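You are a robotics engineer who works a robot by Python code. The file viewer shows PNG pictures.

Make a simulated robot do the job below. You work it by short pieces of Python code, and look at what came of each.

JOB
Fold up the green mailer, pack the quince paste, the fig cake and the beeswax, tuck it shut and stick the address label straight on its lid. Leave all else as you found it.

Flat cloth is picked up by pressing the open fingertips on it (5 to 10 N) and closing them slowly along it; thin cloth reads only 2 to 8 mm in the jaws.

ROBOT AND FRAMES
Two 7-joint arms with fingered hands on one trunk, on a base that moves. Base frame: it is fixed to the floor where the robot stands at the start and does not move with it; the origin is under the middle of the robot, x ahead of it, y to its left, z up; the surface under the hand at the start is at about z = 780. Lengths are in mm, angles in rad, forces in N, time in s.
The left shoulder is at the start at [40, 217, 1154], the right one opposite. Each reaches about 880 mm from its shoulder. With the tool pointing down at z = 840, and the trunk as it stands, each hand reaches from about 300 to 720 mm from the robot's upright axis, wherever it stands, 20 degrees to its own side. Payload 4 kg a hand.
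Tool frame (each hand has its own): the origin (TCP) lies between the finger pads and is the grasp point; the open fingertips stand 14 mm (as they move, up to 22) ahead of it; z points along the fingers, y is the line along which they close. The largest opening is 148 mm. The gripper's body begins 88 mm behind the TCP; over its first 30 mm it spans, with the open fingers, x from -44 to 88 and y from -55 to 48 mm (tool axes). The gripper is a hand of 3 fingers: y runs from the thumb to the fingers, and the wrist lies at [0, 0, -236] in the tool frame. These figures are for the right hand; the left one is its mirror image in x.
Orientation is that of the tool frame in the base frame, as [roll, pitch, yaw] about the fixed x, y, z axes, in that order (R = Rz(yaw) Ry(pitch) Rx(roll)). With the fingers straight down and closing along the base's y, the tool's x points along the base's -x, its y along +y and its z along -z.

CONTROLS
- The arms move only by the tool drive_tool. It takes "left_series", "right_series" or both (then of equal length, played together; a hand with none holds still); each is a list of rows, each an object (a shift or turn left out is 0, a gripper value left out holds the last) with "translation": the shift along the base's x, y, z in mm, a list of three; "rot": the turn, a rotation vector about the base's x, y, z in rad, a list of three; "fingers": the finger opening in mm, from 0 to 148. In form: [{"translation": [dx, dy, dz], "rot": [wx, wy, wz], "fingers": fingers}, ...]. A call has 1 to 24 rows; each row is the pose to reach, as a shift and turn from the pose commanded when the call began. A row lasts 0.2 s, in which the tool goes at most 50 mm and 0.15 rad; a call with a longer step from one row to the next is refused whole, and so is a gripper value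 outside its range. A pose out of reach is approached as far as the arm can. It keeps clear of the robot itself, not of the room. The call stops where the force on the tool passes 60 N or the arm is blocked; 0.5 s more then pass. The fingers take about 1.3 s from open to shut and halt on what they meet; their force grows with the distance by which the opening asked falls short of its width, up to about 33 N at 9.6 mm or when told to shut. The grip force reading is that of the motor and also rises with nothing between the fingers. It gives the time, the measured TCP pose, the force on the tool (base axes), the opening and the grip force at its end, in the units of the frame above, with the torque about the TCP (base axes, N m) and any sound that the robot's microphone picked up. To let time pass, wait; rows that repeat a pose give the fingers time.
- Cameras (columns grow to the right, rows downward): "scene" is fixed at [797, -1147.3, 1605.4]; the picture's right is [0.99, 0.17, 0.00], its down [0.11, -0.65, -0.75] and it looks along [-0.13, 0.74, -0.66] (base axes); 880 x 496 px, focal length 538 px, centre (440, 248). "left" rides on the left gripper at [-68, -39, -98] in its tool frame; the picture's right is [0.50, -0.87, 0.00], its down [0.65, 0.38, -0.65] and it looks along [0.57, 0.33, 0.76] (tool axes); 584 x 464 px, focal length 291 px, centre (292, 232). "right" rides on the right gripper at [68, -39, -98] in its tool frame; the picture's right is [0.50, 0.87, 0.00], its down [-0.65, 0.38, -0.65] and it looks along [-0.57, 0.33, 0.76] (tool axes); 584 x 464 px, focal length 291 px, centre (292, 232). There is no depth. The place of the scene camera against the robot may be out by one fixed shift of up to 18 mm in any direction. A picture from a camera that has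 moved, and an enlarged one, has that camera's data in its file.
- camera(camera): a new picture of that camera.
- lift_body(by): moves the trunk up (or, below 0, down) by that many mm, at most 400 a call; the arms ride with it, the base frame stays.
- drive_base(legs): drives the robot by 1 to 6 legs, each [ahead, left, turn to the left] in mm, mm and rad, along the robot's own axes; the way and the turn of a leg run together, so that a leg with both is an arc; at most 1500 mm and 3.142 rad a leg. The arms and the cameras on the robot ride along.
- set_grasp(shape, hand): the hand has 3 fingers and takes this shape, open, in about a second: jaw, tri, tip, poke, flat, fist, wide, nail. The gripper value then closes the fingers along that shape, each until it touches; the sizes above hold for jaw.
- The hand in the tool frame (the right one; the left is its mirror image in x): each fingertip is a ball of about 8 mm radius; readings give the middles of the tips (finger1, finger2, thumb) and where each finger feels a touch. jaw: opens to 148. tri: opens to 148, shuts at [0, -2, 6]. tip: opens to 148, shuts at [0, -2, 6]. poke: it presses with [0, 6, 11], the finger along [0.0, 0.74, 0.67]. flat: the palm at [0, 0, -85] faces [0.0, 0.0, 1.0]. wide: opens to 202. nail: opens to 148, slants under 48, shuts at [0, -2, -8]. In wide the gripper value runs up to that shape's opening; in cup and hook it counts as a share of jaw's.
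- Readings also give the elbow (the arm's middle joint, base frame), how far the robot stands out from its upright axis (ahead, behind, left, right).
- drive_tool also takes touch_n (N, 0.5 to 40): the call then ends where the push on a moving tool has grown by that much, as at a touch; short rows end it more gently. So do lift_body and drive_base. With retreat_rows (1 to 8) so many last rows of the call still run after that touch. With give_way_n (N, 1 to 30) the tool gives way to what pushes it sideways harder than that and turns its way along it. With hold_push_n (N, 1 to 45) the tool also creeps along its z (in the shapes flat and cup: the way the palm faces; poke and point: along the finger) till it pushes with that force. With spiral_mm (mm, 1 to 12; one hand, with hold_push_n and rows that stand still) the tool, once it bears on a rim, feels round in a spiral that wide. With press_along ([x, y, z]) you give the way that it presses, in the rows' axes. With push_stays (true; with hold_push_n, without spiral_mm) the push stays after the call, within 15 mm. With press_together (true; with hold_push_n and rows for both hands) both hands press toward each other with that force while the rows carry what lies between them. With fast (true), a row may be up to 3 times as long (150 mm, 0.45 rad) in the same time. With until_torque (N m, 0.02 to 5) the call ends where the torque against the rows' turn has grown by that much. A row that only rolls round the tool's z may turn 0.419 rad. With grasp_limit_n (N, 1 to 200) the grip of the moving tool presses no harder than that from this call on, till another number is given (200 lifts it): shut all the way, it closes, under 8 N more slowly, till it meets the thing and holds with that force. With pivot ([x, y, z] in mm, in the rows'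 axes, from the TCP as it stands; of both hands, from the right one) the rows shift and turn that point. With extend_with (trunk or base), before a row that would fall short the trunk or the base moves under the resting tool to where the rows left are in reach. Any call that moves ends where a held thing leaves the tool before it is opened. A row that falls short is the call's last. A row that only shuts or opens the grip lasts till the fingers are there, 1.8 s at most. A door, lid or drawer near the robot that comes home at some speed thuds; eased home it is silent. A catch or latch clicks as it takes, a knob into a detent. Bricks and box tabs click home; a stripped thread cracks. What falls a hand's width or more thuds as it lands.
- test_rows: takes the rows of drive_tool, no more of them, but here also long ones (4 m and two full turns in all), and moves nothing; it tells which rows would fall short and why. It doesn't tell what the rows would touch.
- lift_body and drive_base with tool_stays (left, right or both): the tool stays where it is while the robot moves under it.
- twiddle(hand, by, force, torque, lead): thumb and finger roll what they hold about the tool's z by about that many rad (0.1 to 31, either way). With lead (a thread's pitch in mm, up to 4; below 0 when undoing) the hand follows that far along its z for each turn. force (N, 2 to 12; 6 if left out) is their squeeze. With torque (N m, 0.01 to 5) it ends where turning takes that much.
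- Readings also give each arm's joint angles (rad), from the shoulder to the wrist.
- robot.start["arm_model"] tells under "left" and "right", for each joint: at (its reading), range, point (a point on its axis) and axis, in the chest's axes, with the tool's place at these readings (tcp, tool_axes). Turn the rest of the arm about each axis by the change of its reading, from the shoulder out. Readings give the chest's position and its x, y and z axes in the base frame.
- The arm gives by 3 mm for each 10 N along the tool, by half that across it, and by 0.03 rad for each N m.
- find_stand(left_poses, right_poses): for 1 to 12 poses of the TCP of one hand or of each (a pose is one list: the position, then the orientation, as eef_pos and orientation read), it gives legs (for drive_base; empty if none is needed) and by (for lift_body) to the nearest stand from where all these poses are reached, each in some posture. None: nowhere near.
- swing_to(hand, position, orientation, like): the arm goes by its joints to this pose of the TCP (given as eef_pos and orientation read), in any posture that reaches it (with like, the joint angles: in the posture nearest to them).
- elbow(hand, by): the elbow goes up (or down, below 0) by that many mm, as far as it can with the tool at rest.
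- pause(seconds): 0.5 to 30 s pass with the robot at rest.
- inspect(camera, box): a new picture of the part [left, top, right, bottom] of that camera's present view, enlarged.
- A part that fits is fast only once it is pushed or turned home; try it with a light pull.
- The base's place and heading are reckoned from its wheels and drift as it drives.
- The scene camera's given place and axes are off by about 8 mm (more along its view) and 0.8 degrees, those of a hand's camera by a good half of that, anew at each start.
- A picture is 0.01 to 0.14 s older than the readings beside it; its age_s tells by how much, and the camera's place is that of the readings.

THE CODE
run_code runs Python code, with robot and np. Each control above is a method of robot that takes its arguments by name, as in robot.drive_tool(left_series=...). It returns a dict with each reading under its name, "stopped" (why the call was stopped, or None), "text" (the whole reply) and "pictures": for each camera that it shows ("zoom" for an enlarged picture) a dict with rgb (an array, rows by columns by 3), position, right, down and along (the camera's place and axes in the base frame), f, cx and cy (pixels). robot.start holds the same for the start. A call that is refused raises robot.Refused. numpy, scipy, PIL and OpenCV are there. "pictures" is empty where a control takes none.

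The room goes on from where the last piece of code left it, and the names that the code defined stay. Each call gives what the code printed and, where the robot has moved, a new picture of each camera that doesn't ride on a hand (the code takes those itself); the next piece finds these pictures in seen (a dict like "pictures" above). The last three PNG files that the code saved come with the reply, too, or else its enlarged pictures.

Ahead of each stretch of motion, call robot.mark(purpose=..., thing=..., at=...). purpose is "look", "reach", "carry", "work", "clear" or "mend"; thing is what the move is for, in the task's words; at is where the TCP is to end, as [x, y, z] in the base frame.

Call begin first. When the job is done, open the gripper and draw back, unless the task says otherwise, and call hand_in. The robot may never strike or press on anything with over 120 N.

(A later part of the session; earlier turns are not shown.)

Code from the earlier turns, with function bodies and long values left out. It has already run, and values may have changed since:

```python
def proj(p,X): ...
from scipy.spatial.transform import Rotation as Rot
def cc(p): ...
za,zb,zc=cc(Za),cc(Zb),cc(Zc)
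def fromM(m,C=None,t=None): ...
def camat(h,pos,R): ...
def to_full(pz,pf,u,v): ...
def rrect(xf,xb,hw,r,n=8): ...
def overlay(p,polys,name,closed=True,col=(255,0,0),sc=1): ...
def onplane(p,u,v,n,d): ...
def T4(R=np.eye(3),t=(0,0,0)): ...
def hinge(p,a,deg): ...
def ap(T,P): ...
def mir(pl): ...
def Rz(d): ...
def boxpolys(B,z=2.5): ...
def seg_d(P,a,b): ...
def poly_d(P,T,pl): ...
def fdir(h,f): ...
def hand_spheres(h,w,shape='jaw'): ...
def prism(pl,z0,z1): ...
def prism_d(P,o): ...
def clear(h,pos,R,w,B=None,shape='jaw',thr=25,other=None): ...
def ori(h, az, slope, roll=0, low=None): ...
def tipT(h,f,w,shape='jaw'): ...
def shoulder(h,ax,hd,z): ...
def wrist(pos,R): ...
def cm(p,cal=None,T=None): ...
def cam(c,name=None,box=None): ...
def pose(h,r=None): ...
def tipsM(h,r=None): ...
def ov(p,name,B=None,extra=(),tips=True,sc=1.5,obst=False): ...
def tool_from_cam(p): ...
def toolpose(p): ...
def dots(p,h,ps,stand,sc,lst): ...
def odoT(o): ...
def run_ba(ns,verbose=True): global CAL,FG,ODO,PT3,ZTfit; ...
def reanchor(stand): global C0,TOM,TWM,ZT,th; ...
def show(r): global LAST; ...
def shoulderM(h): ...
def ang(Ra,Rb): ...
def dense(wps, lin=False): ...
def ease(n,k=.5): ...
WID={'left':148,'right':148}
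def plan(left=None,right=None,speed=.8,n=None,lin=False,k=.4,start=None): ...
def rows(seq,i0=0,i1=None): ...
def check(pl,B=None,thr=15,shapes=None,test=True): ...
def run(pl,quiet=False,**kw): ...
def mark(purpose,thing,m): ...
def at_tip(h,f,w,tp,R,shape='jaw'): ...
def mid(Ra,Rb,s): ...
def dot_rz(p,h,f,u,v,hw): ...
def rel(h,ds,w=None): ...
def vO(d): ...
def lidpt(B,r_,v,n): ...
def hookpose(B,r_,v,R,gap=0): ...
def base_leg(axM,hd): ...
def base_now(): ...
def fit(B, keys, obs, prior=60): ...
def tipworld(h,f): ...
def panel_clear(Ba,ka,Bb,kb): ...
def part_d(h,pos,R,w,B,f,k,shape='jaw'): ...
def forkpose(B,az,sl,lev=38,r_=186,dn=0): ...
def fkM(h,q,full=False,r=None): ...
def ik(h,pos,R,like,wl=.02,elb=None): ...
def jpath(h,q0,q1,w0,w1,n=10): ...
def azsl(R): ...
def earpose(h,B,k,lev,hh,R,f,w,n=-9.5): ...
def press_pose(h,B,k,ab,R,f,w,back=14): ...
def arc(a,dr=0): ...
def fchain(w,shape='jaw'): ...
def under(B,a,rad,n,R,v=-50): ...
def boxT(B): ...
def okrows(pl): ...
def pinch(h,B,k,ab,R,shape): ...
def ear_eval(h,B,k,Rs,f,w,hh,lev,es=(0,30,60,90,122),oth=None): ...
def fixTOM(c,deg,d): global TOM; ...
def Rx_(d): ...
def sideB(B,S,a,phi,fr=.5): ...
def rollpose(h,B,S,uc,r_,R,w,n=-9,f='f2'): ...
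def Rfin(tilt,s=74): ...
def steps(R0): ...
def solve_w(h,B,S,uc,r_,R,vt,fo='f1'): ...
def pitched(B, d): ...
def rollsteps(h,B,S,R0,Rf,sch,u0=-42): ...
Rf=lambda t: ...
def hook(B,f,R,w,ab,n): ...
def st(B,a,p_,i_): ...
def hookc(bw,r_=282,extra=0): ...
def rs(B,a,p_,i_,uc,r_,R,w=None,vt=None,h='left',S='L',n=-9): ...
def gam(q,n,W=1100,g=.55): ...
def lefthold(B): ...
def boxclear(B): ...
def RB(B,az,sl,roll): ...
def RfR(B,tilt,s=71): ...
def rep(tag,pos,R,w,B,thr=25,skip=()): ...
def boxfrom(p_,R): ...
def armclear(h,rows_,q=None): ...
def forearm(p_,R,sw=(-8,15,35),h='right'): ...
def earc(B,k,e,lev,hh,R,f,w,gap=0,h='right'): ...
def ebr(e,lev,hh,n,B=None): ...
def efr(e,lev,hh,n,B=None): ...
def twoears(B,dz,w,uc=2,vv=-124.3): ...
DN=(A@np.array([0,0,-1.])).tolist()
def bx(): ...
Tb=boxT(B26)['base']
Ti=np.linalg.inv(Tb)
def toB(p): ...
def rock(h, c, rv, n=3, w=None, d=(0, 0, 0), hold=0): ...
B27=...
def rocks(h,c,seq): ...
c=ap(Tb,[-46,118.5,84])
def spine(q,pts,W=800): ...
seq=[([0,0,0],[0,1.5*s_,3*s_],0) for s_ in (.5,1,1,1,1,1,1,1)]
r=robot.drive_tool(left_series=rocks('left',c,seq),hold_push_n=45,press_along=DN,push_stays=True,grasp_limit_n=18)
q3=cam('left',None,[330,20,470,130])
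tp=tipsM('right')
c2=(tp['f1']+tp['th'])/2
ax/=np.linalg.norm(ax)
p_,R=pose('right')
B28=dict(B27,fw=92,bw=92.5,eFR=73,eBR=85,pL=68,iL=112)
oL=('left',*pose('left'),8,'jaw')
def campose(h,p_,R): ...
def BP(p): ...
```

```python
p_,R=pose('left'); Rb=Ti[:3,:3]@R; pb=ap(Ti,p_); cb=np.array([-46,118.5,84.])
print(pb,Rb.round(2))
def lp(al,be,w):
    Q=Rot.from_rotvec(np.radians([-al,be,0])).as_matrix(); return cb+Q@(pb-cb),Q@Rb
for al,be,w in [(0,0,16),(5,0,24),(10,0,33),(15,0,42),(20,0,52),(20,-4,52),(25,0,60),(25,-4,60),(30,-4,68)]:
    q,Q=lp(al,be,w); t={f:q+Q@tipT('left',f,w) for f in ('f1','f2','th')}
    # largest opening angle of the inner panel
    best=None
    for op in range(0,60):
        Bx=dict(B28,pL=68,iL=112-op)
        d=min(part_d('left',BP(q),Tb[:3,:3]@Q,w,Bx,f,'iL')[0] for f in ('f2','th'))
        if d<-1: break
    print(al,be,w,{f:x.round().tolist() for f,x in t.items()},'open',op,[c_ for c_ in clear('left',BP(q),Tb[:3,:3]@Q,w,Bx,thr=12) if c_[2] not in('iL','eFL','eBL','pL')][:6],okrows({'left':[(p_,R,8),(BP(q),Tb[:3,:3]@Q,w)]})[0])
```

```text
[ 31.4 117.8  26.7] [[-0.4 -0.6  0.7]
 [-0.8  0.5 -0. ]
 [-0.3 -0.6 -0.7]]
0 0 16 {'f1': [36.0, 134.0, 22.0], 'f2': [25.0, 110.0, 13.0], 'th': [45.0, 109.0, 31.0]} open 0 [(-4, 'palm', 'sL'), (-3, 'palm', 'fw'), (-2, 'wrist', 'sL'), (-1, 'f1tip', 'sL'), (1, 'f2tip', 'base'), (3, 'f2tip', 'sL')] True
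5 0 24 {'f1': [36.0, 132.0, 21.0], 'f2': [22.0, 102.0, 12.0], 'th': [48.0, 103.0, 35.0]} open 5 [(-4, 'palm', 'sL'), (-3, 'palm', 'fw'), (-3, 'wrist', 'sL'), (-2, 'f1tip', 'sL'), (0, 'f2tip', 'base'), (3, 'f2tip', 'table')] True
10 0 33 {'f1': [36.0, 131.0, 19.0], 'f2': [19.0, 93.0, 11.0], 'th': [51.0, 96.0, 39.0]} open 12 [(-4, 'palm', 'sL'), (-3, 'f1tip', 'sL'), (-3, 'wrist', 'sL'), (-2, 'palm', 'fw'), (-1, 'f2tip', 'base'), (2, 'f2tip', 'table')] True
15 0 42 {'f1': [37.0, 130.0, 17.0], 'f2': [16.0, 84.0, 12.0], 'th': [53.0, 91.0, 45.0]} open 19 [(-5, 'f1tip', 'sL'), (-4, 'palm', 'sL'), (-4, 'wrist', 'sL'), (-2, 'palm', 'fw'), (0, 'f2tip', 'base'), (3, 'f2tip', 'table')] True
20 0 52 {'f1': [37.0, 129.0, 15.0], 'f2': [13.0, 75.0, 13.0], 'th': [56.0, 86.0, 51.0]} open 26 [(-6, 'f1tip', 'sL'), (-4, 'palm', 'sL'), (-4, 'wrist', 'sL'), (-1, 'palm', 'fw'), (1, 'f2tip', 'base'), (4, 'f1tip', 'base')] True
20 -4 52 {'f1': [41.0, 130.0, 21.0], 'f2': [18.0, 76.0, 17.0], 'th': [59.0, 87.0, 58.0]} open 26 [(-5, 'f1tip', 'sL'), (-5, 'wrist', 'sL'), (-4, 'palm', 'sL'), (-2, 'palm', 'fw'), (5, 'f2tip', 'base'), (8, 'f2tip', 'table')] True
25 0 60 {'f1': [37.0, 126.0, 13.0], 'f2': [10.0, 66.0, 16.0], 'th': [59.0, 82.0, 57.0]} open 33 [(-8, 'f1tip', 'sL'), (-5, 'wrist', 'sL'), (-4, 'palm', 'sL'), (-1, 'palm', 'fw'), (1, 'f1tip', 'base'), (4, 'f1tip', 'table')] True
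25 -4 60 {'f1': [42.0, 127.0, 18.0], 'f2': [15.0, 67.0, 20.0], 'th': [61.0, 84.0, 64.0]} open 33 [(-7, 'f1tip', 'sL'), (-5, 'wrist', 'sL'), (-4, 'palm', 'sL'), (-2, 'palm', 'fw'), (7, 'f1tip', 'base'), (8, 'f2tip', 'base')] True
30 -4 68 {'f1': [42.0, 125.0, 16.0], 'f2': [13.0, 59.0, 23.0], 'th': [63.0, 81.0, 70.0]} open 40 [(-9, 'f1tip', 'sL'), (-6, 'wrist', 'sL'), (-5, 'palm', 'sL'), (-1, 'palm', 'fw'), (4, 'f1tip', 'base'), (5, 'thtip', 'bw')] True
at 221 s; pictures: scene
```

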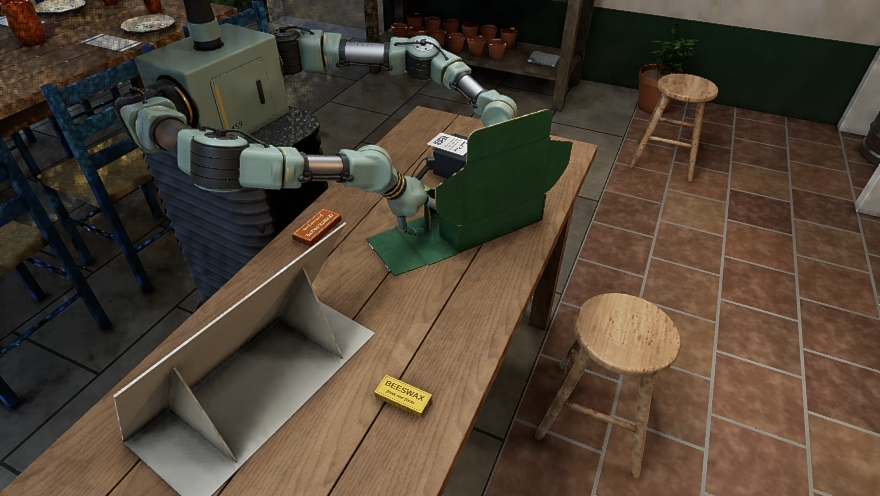

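```python
cb=np.array([-48,119,114.]); c=BP(cb)
for al,w in [(0,16),(4,29),(8,41),(12,54),(14,61)]:
    q,Q=lp(al,0,w); print(al,w,{f:(q+Q@tipT('left',f,w)).round().tolist() for f in ('f1','f2','th')})
mark('mend','green mailer: let the left inner panel out to close it again',pose('left')[0]+[0,0,8])
seq=[([0,0,0],[0,0,12],20),([0,0,0],[0,0,22],24),([-3,0,0],[0,0,24],34),([-7,0,0],[0,0,24],48),([-11,0,0],[0,0,24],58),([-13,0,0],[0,0,24],60),([-13,0,0],[0,0,24],60),([-13,0,0],[0,0,24],60)]
r=robot.drive_tool(left_series=rocks('left',c,seq)); WID['left']=60; show(r); bx()
q3=cam('left',None,[300,20,500,180]); gam(q3,'b.png',800); pl=cam('left'); gam(pl,'lg.png')
print([l for l in r['text'].split('\n') if 'sound' in l or 'torque' in l or 'click' in l or 'heard' in l])
```

```text
0 16 {'f1': [36.0, 134.0, 22.0], 'f2': [25.0, 110.0, 13.0], 'th': [45.0, 109.0, 31.0]}
4 29 {'f1': [36.0, 134.0, 21.0], 'f2': [20.0, 100.0, 10.0], 'th': [49.0, 100.0, 36.0]}
8 41 {'f1': [37.0, 133.0, 20.0], 'f2': [16.0, 89.0, 9.0], 'th': [53.0, 92.0, 42.0]}
12 54 {'f1': [37.0, 133.0, 18.0], 'f2': [12.0, 78.0, 8.0], 'th': [57.0, 84.0, 48.0]}
14 61 {'f1': [37.0, 133.0, 16.0], 'f2': [10.0, 73.0, 8.0], 'th': [59.0, 81.0, 52.0]}
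t 222.8 stopped: None
  left [ 22.  249.2  35. ] F [ 7.1  6.4 16.6] w 60.3 g 0.0 q [1.48, 0.64, -1.71, 0.92, -1.15, 0.81, -1.24] elb [-357.  451.  257.]
  right [-142.    61.5   66.8] F [ 0.5 -1.1  9.3] w 73.7 g 0.7 q [1.76, 0.34, -1.99, 1.5, -1.44, 0.66, -1.37] elb [-388. -267.  340.]
   ['left_mean force: [8.21, 4.63, 16.85]', 'left_touch: [-, [33.2, 23.8, 13.4], -]', 'right_mean force: [-0.22, -0.2, 8.23]', 'right_still pressing with: 11', 'right_touch: [[39.8, 20.6, 10.0], -, -]', "left joints allow a turn about the tool's z of: [1.745, -4.887]"]
left tcp [32.1, 98.4, 35.0] {'f1': [38.2, 134.3, 22.9], 'f2': [12.6, 75.4, 13.4], 'th': [59.0, 83.2, 58.3]}
right tcp [4.3, -149.2, 66.8] {'f1': [39.2, -120.2, 79.8], 'f2': [7.6, -178.5, 35.4], 'th': [-36.8, -132.5, 75.1]}
['left_ft_torque: [1.07, 1.04, -0.78]', 'right_ft_torque: [-0.06, -0.4, -0.04]']
at 223 s; pictures: scene, b.png, lg.png
```

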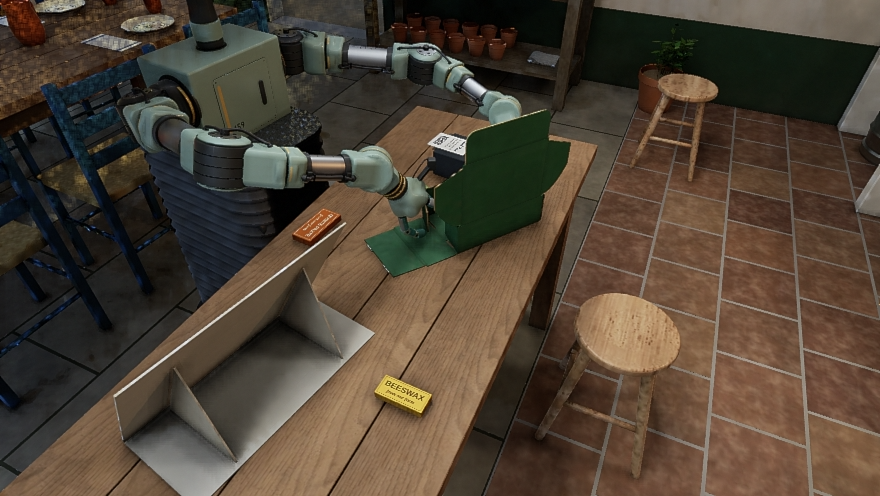

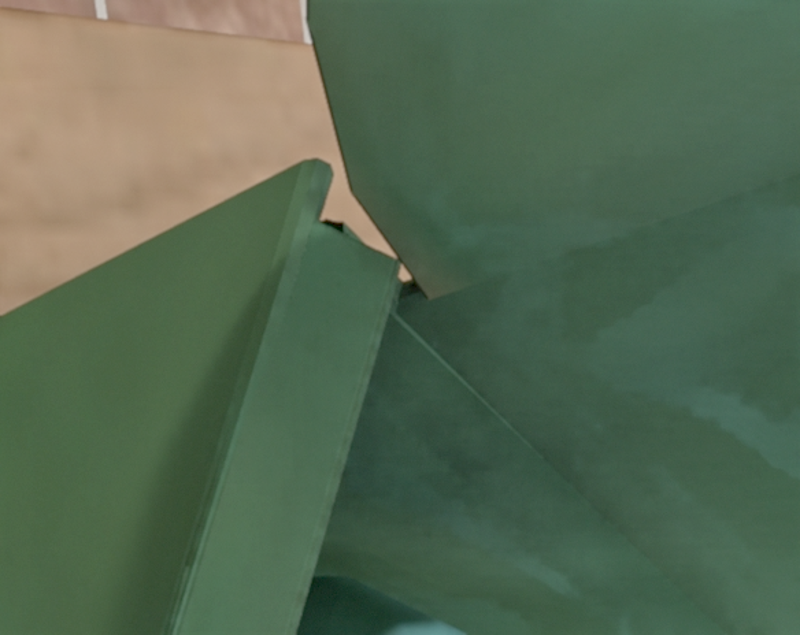

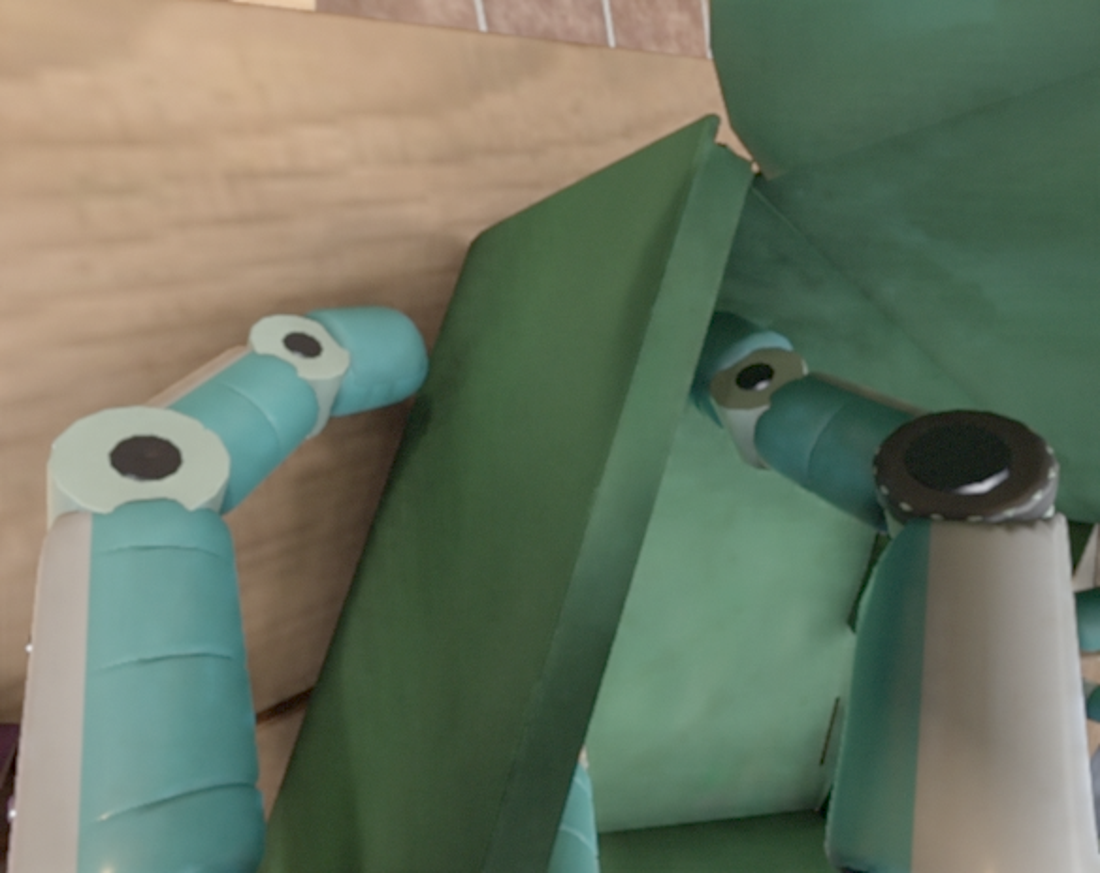

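```python
spine(q3,[(310,219),(394,260)])
pr=cam('right'); ov(pr,'ro.png',B28,sc=1.8)
ps=cam('scene',None,[350,120,590,290]); ov(ps,'so.png',B28,sc=1.4)
ov(pl,'lo.png',B28,sc=1.8)
```

```text
spine [[78.0, 120.1, 82.0], [78.0, 114.0, 84.5]] tilt 22.2
at 223 s; pictures: ro.png, so.png, lo.png
```

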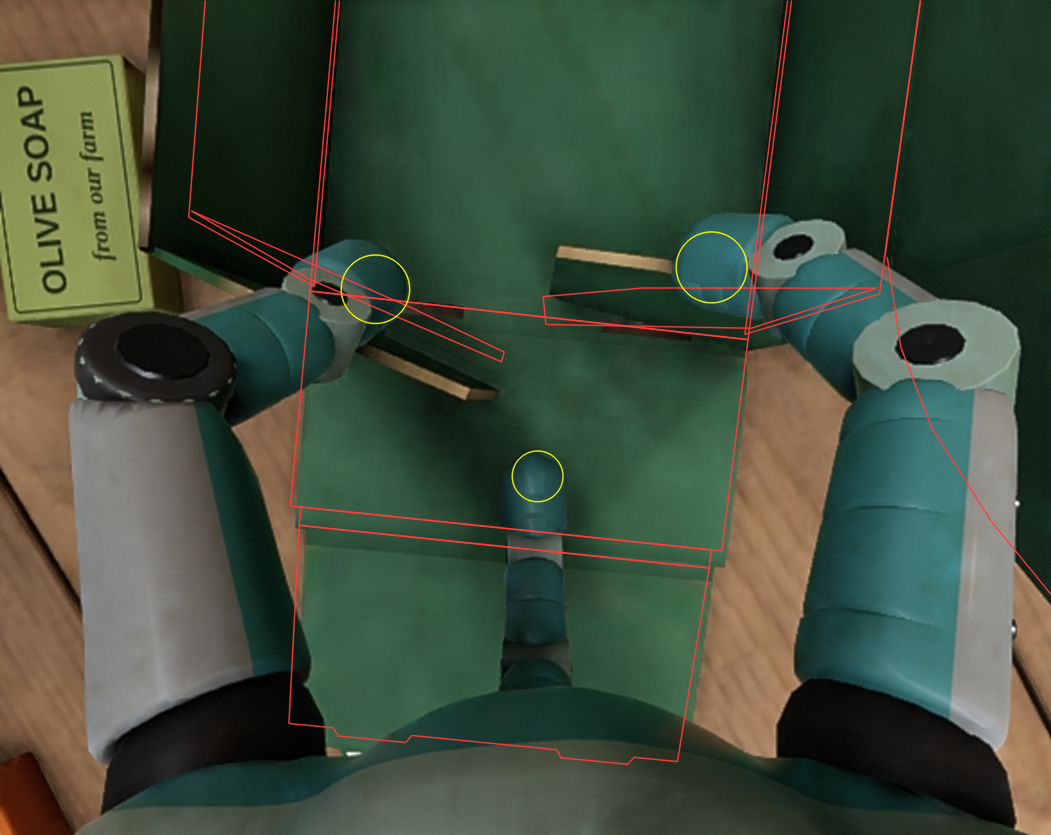

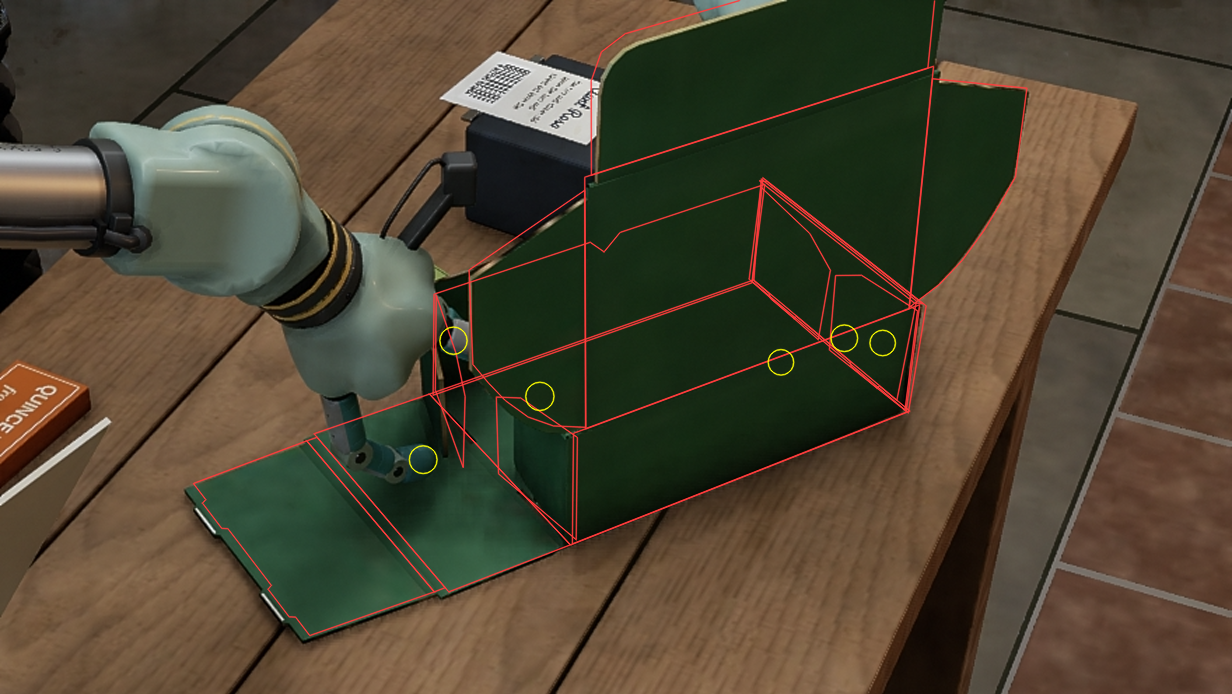

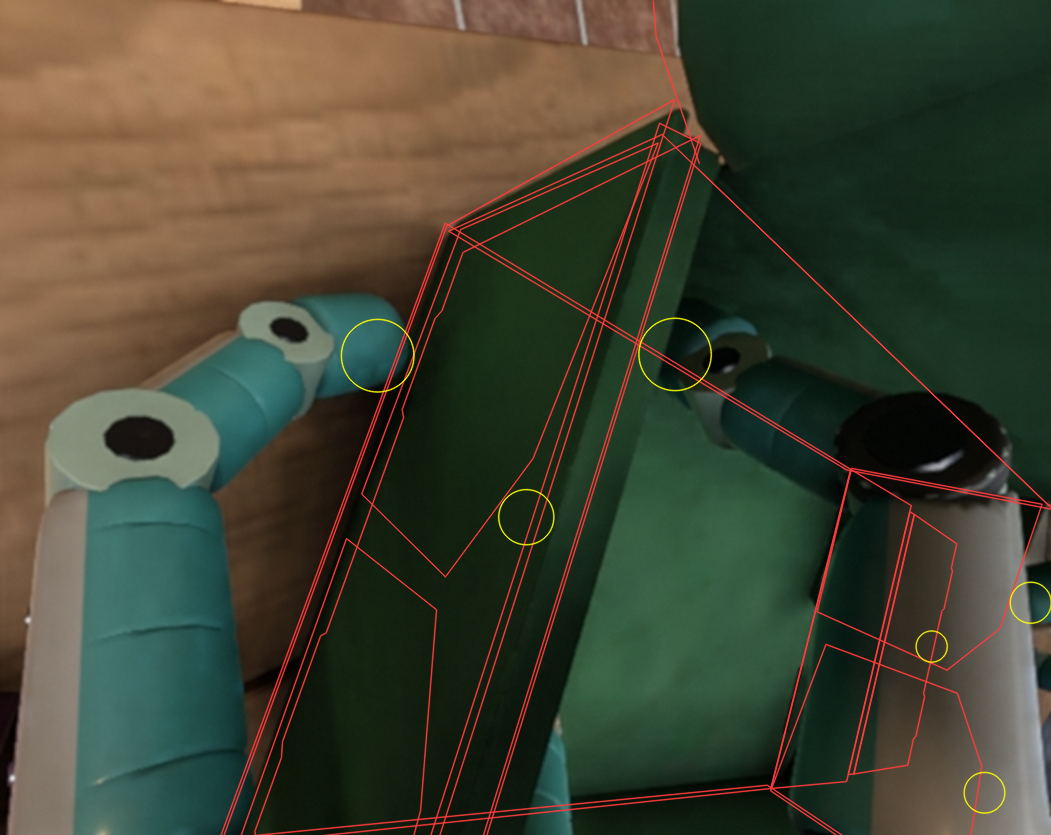

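```python
B29=fit(dict(B28,fw=85,eFR=70,eBR=100),['u','v','yaw','fw','bw','eFR','eBR'],[(pr,1.8,'sR',(82,-204.5,2.7),(726,567)),(pr,1.8,'eBR',(141.5,-198,1.4),(558,253)),(pr,1.8,'eFR',(-141.5,-198,1.4),(468,395)),(pr,1.8,'eFR',(-86,-197,1.4),(498,394)),(pr,1.8,'fw',(-160,-122,1.4),(146,248)),
 (ps,1.4,'iR',(-75,-288,2.7),(186,488)),(ps,1.4,'iR',(75,-288,2.7),(303,640)),(ps,1.4,'base',(82,-124,0),(568,547)),(pl,1.8,'base',(82,124,0),(452,232))])
Tb=boxT(B29)['base']; Ti=np.linalg.inv(Tb); B26=B29
oL=('left',*pose('left'),60,'jaw'); p_,R=pose('right')
res=[]
for az in (60,70,80,90):
  for sl in (20,26,32,40):
    for roll in (-60,-30,0,30):
      for pb_ in [(0,0,70),(0,-20,80),(0,-40,90),(10,20,60),(15,0,85),(-10,10,75),(0,-60,100)]:
        RR=RB(B29,az,sl,roll); pp=BP(pb_); cp=campose('right',pp,RR); cB=ap(Ti,cp['position'])
        uv=[proj(cp,BP([uu,118,3])) for uu in (-43,0)]
        if not all(30<a<550 and 20<b<440 for a,b in uv): continue
        if np.linalg.norm(wrist(pp,RR)-shoulderM('right'))>620 or forearm(pp,RR)<25: continue
        cl=clear('right',pp,RR,60,B29,thr=14,other=oL)
        if cl: continue
        res.append((round(np.degrees(np.arctan2(cB[2],118-cB[1]))),round(np.linalg.norm(cB-[-43,118,3])),az,sl,roll,pb_,cB.round().tolist(),[x.round().tolist() for x in uv]))
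for x in sorted(res)[:12]: print(x)
```

```text
{'u': -63.0, 'v': 181.2, 'yaw': -34.2, 'fw': 84.7, 'bw': 92.4, 'eFR': 68.9, 'eBR': 98.9} res [ 0.8 -1.4 -0.  -0.  -0.2 -0.4 -1.7 -0.2  0.5 -2.8 -0.4  1.4  0.7  1.6
 -2.6  4.1  2.3  1.7]
(27, 275, 60, 20, 30, (15, 0, 85), [37.0, -119.0, 118.0], [[348.0, 247.0], [342.0, 202.0]])
(28, 249, 60, 32, 30, (10, 20, 60), [36.0, -91.0, 112.0], [[312.0, 249.0], [299.0, 201.0]])
(28, 267, 60, 32, 30, (0, 0, 70), [26.0, -111.0, 122.0], [[307.0, 232.0], [295.0, 186.0]])
(31, 268, 60, 40, 30, (0, 0, 70), [30.0, -104.0, 133.0], [[291.0, 231.0], [275.0, 187.0]])
(31, 289, 60, 40, 30, (0, -20, 80), [30.0, -124.0, 143.0], [[288.0, 226.0], [273.0, 185.0]])
(33, 259, 60, 40, 30, (-10, 10, 75), [20.0, -94.0, 138.0], [[298.0, 219.0], [282.0, 173.0]])
(35, 279, 60, 20, 0, (15, 0, 85), [35.0, -102.0, 155.0], [[282.0, 256.0], [295.0, 213.0]])
(41, 320, 60, 32, -30, (0, -60, 100), [11.0, -121.0, 209.0], [[191.0, 176.0], [215.0, 142.0]])
(42, 299, 60, 32, -30, (0, -40, 90), [11.0, -101.0, 199.0], [[194.0, 183.0], [220.0, 147.0]])
(43, 273, 60, 20, -30, (15, 0, 85), [15.0, -79.0, 182.0], [[216.0, 240.0], [247.0, 204.0]])
(43, 299, 70, 32, -30, (0, -40, 90), [21.0, -98.0, 199.0], [[208.0, 157.0], [239.0, 124.0]])
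(44, 278, 60, 32, -30, (0, -20, 80), [11.0, -81.0, 189.0], [[197.0, 190.0], [225.0, 152.0]])
at 223 s; pictures: none, as the robot has not moved
```

```python
RL=RB(B29,66,33,-32); pL_=BP((2,5,78)); cp=campose('right',pL_,RL); print(ap(Ti,cp['position']).round(),[proj(cp,BP([uu,118,3])).round() for uu in (-43,43)],forearm(pL_,RL))
PL=plan(right=[(p_+[0,0,38],mid(R,RL,.05),70),(BP((4,-105,135)),mid(R,RL,.4),58),(BP((2,-40,108)),mid(R,RL,.85),48),(pL_,RL,44)])
check(PL,B29,thr=14); print([forearm(a,b) for a,b,_ in PL['right']])
```

```text
[ 18. -51. 189.] [array([210., 189.]), array([281., 112.])] 113
rows 9
right reach max 554 [((-5, 0), ('f1tip', 'eBR')), ((-1, 0), ('th', 'eFR')), ((7, 3), ('f1', 'wR')), ((11, 4), ('f1', 'lid'))]
every row is in reach
[91, 99, 106, 113, 114, 112, 110, 109, 109, 113]
at 223 s; pictures: scene
```

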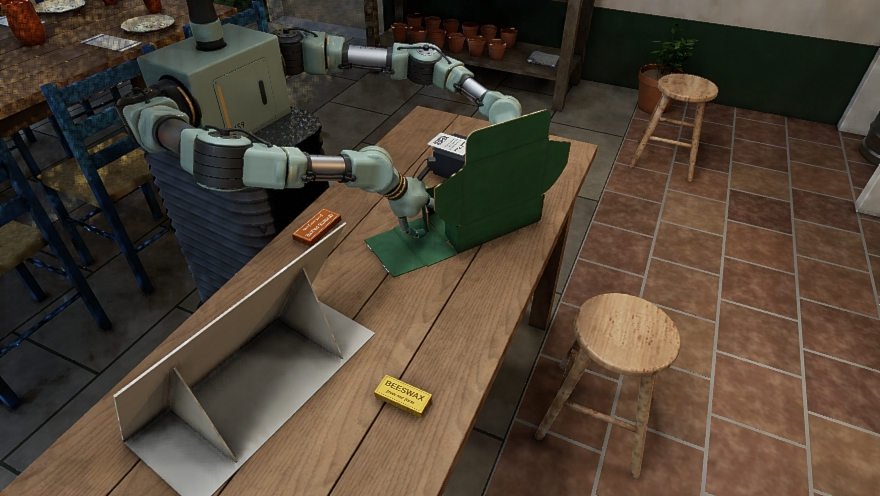

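```python
mark('look','green mailer: left tabs and their slots',pL_)
r=run(PL)
pr=cam('right'); gam(pr,'rg.png')
cp=cm(pr); a_=proj(cp,BP([-43,118,3])); b_=proj(cp,BP([43,118,3])); print(a_,b_)
za=cam('right',None,[int(a_[0]-48),int(a_[1]-38),int(a_[0]+48),int(a_[1]+38)]); gam(za,'za.png',1100,.45)
zb_=cam('right',None,[int(b_[0]-48),int(b_[1]-38),int(b_[0]+48),int(b_[1]+38)]); gam(zb_,'zb.png',1100,.45)
```

```text
t 223.7 stopped: stopped in row 3 (right hand): the held thing left the tool; the commanded pose is now the measured one
  left [ 24.5 250.3  34.3] F [-0.6  1.6  4. ] w 61.4 g 0.1 q [1.49, 0.64, -1.72, 0.91, -1.16, 0.84, -1.24] elb [-354.  454.  257.]
  right [-142.    61.4   91.8] F [ 0.4 -0.3 -0.2] w 61.5 g 0.1 q [1.8, 0.35, -1.97, 1.52, -1.44, 0.67, -1.28] elb [-398. -275.  353.]
   ['left_touch: [-, [30.8, 22.7, 15.1], -]', "right joints allow a turn about the tool's z of: [5.236, -1.571]", 'stopped in row 3 (right hand): the held thing left the tool; the commanded pose is now the measured one']
[ 255.5 -138.3] [ 372.2 -136. ]
Traceback (most recent call last):
  File "code173", line 5, in <module>
    za=cam('right',None,[int(a_[0]-48),int(a_[1]-38),int(a_[0]+48),int(a_[1]+38)]); gam(za,'za.png',1100,.45)
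  File "code18", line 12, in cam
    else: p=robot.inspect(camera=c,box=[int(b) for b in box])['pictures']['zoom']
            ~~~~~~~~~~~~~^^^^^^^^^^^^^^^^^^^^^^^^^^^^^^^^^^^^
Refused: -176 is not a number from 0 to 464
at 224 s; pictures: scene, rg.png
```

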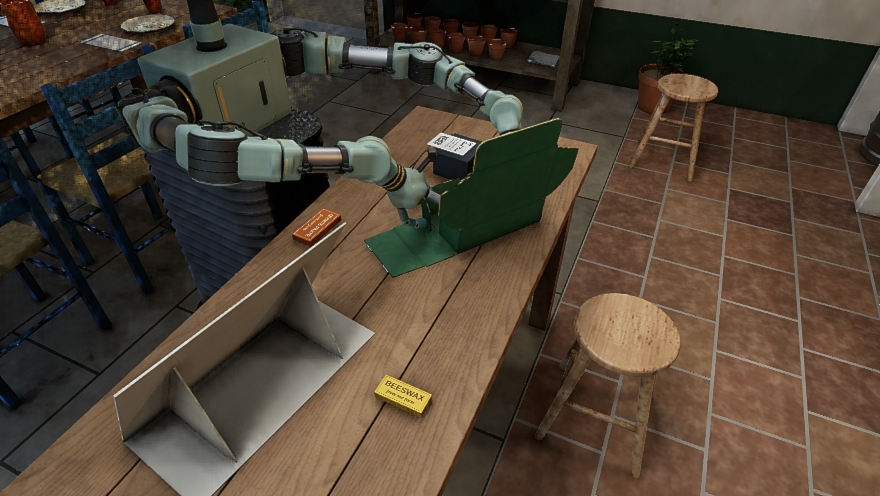

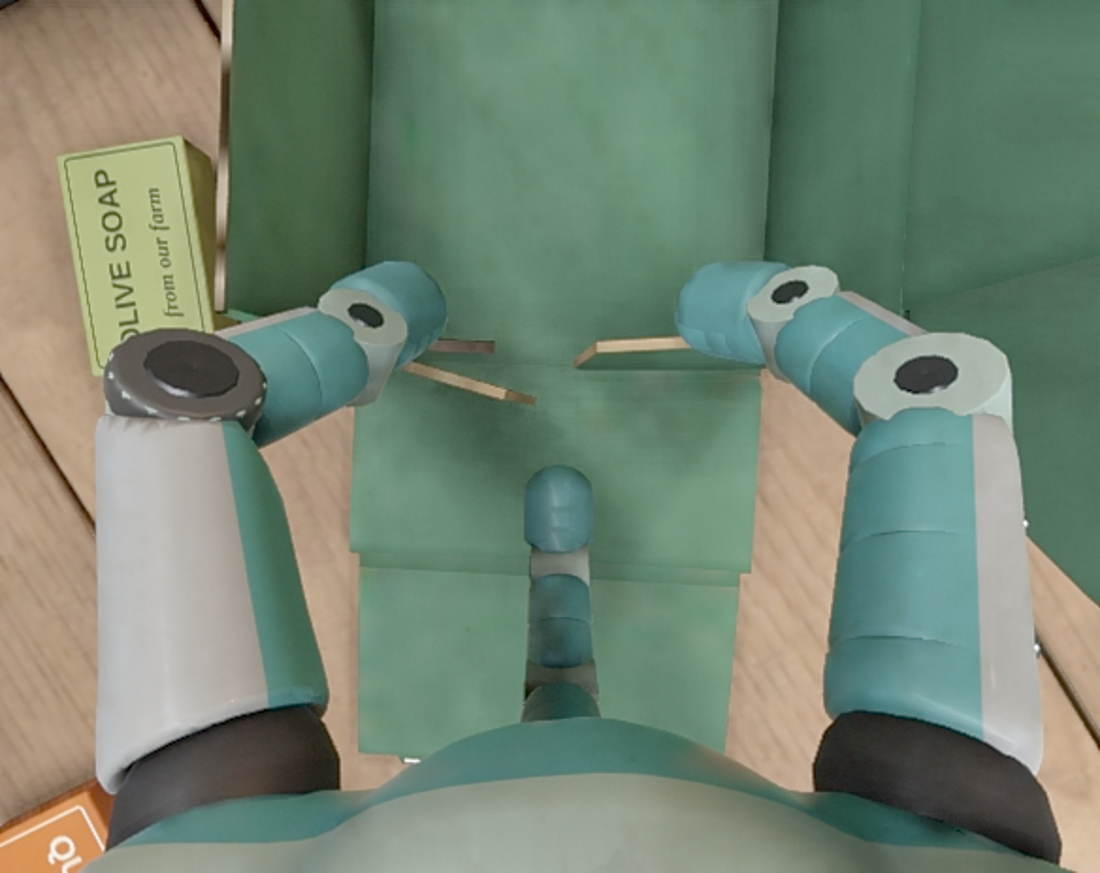

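```python
WID['right']=61; p_,R=pose('right'); B29=dict(B29,bw=85)
PL=plan(right=[(BP((2,-110,128)),mid(R,RL,.33),56),(BP((2,-40,108)),mid(R,RL,.85),48),(pL_,RL,44)])
check(PL,B29,thr=14,test=False)
r=run(PL)
pr=cam('right'); gam(pr,'rg.png')
cp=cm(pr); a_=proj(cp,BP([-43,118,3])); b_=proj(cp,BP([43,118,3])); print(a_,b_)
za=cam('right',None,[int(a_[0]-48),int(a_[1]-38),int(a_[0]+48),int(a_[1]+38)]); gam(za,'za.png',1100,.45)
zb_=cam('right',None,[int(b_[0]-48),int(b_[1]-38),int(b_[0]+48),int(b_[1]+38)]); gam(zb_,'zb.png',1100,.45)
```

```text
rows 8
right reach max 552 [((11, 1), ('f2tip', 'eFR')), ((13, 0), ('f1tip', 'eBR'))]
t 226.8 stopped: None
  left [ 23.5 250.1  35.5] F [ 0.4 -0.1  3.9] w 60.8 g 0.2 q [1.49, 0.64, -1.72, 0.92, -1.16, 0.82, -1.22] elb [-353.  452.  257.]
  right [-60.  183.2  80.4] F [-0.5  0.4 -0.5] w 43.9 g 0.0 q [1.58, 0.03, -1.85, 1.34, -2.66, 0.75, 0.47] elb [-361. -160.  283.]
   ["right joints allow a turn about the tool's z of: [3.142, -4.538]"]
[218.9 184.1] [287.5 110.6]
at 227 s; pictures: scene, rg.png, za.png, zb.png
```

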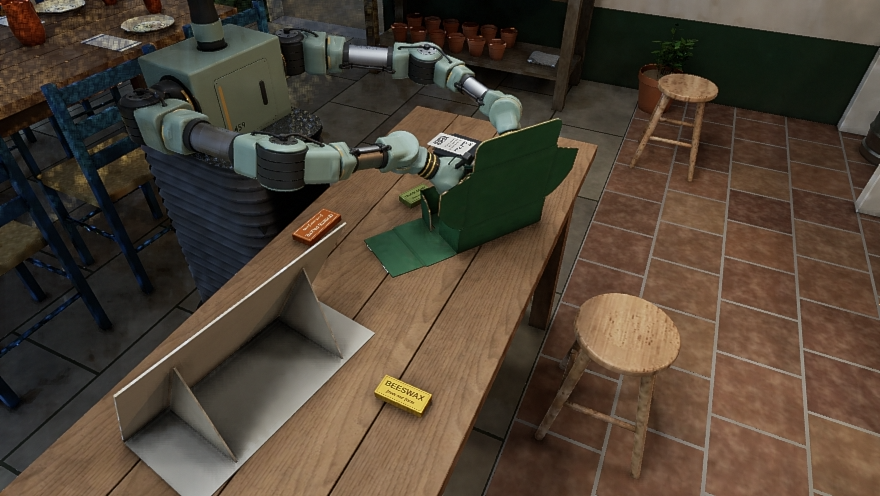

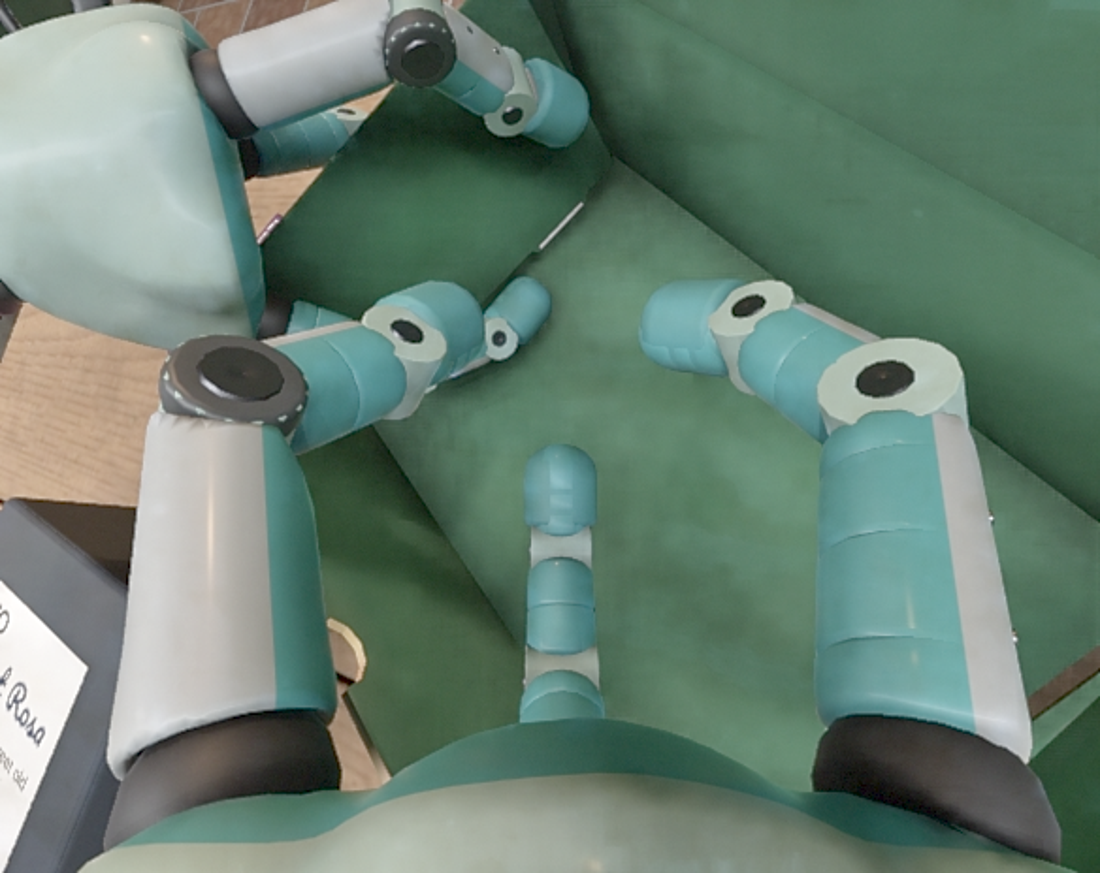

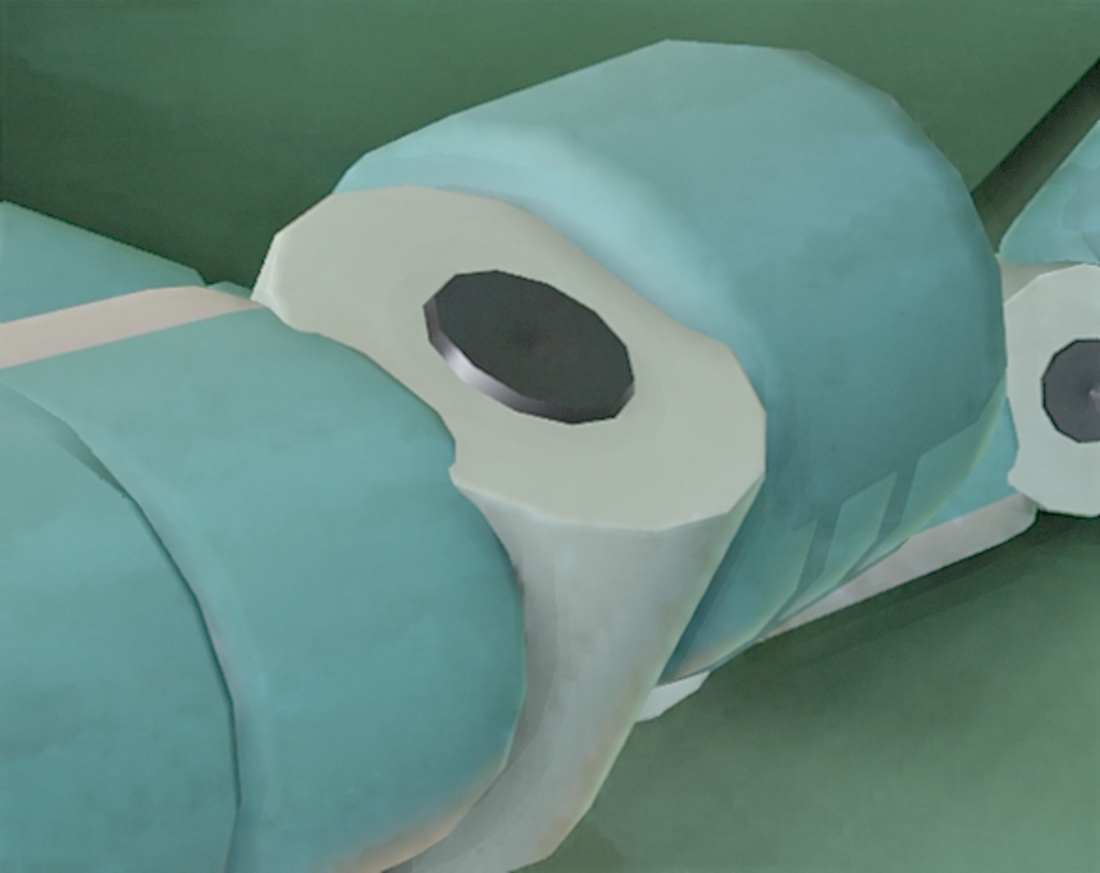

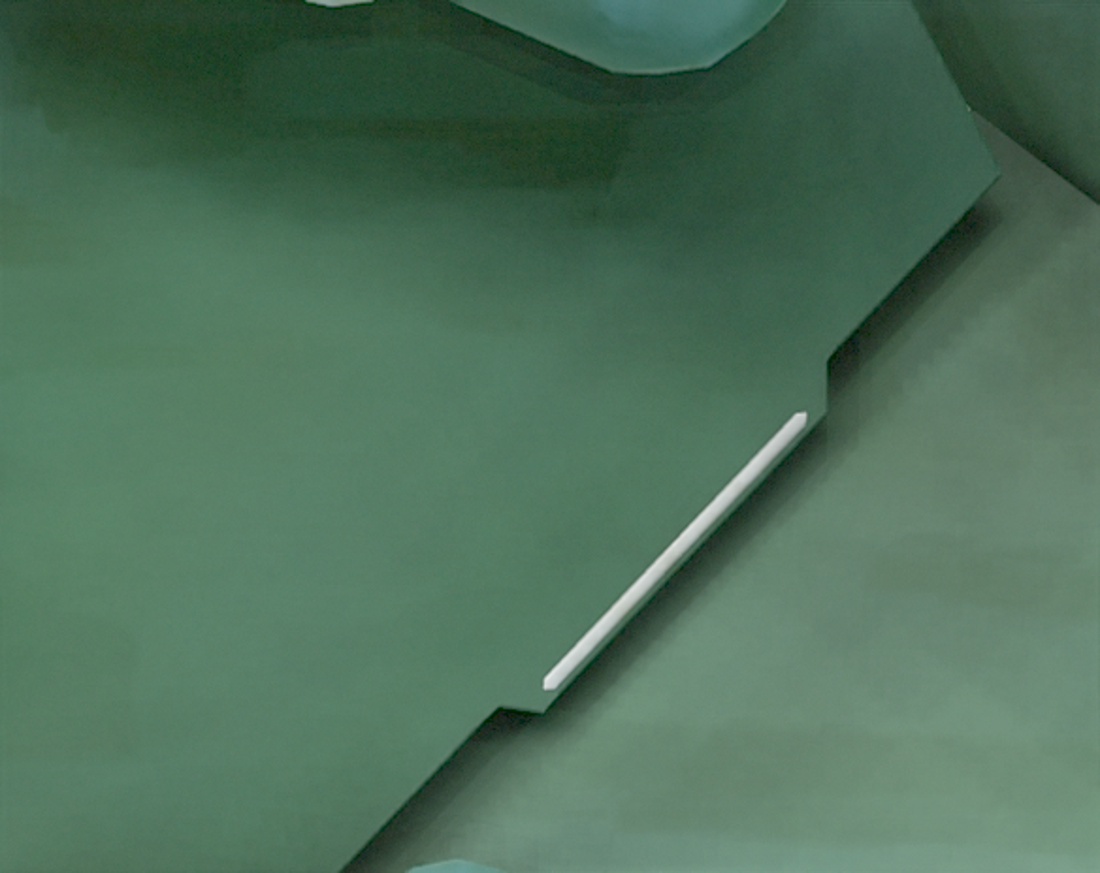

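```python
pl=cam('left'); q3=cam('left',None,[300,20,500,180]); gam(q3,'b.png',800); gam(pl,'lg.png')
zc=cam('right',None,[60,0,260,200]); gam(zc,'zc.png',1000,.5)
ps=cam('scene',None,[350,120,590,290])
s=1100/584
obs=[(zb_,s,'iL',(56,291,.15),(827,412)),(zb_,s,'iL',(30,291,.15),(544,712)),(zb_,s,'iL',(58,288,.15),(828,360)),(zb_,s,'iL',(28,288,.15),(499,707)),(zb_,s,'iL',(75,288,.15),(1000,175))]
B30=fit(dict(B29,iL=100),['iL','pL'],obs)
ov(pr,'ro.png',B30,sc=1.8)
```

```text
{'iL': 90.3, 'pL': 78.2} res [ -2.4   1.5   7.9 -10.1  -2.3   1.8   9.5 -10.1   1.7  -0.8]
at 227 s; pictures: lg.png, zc.png, ro.png
```

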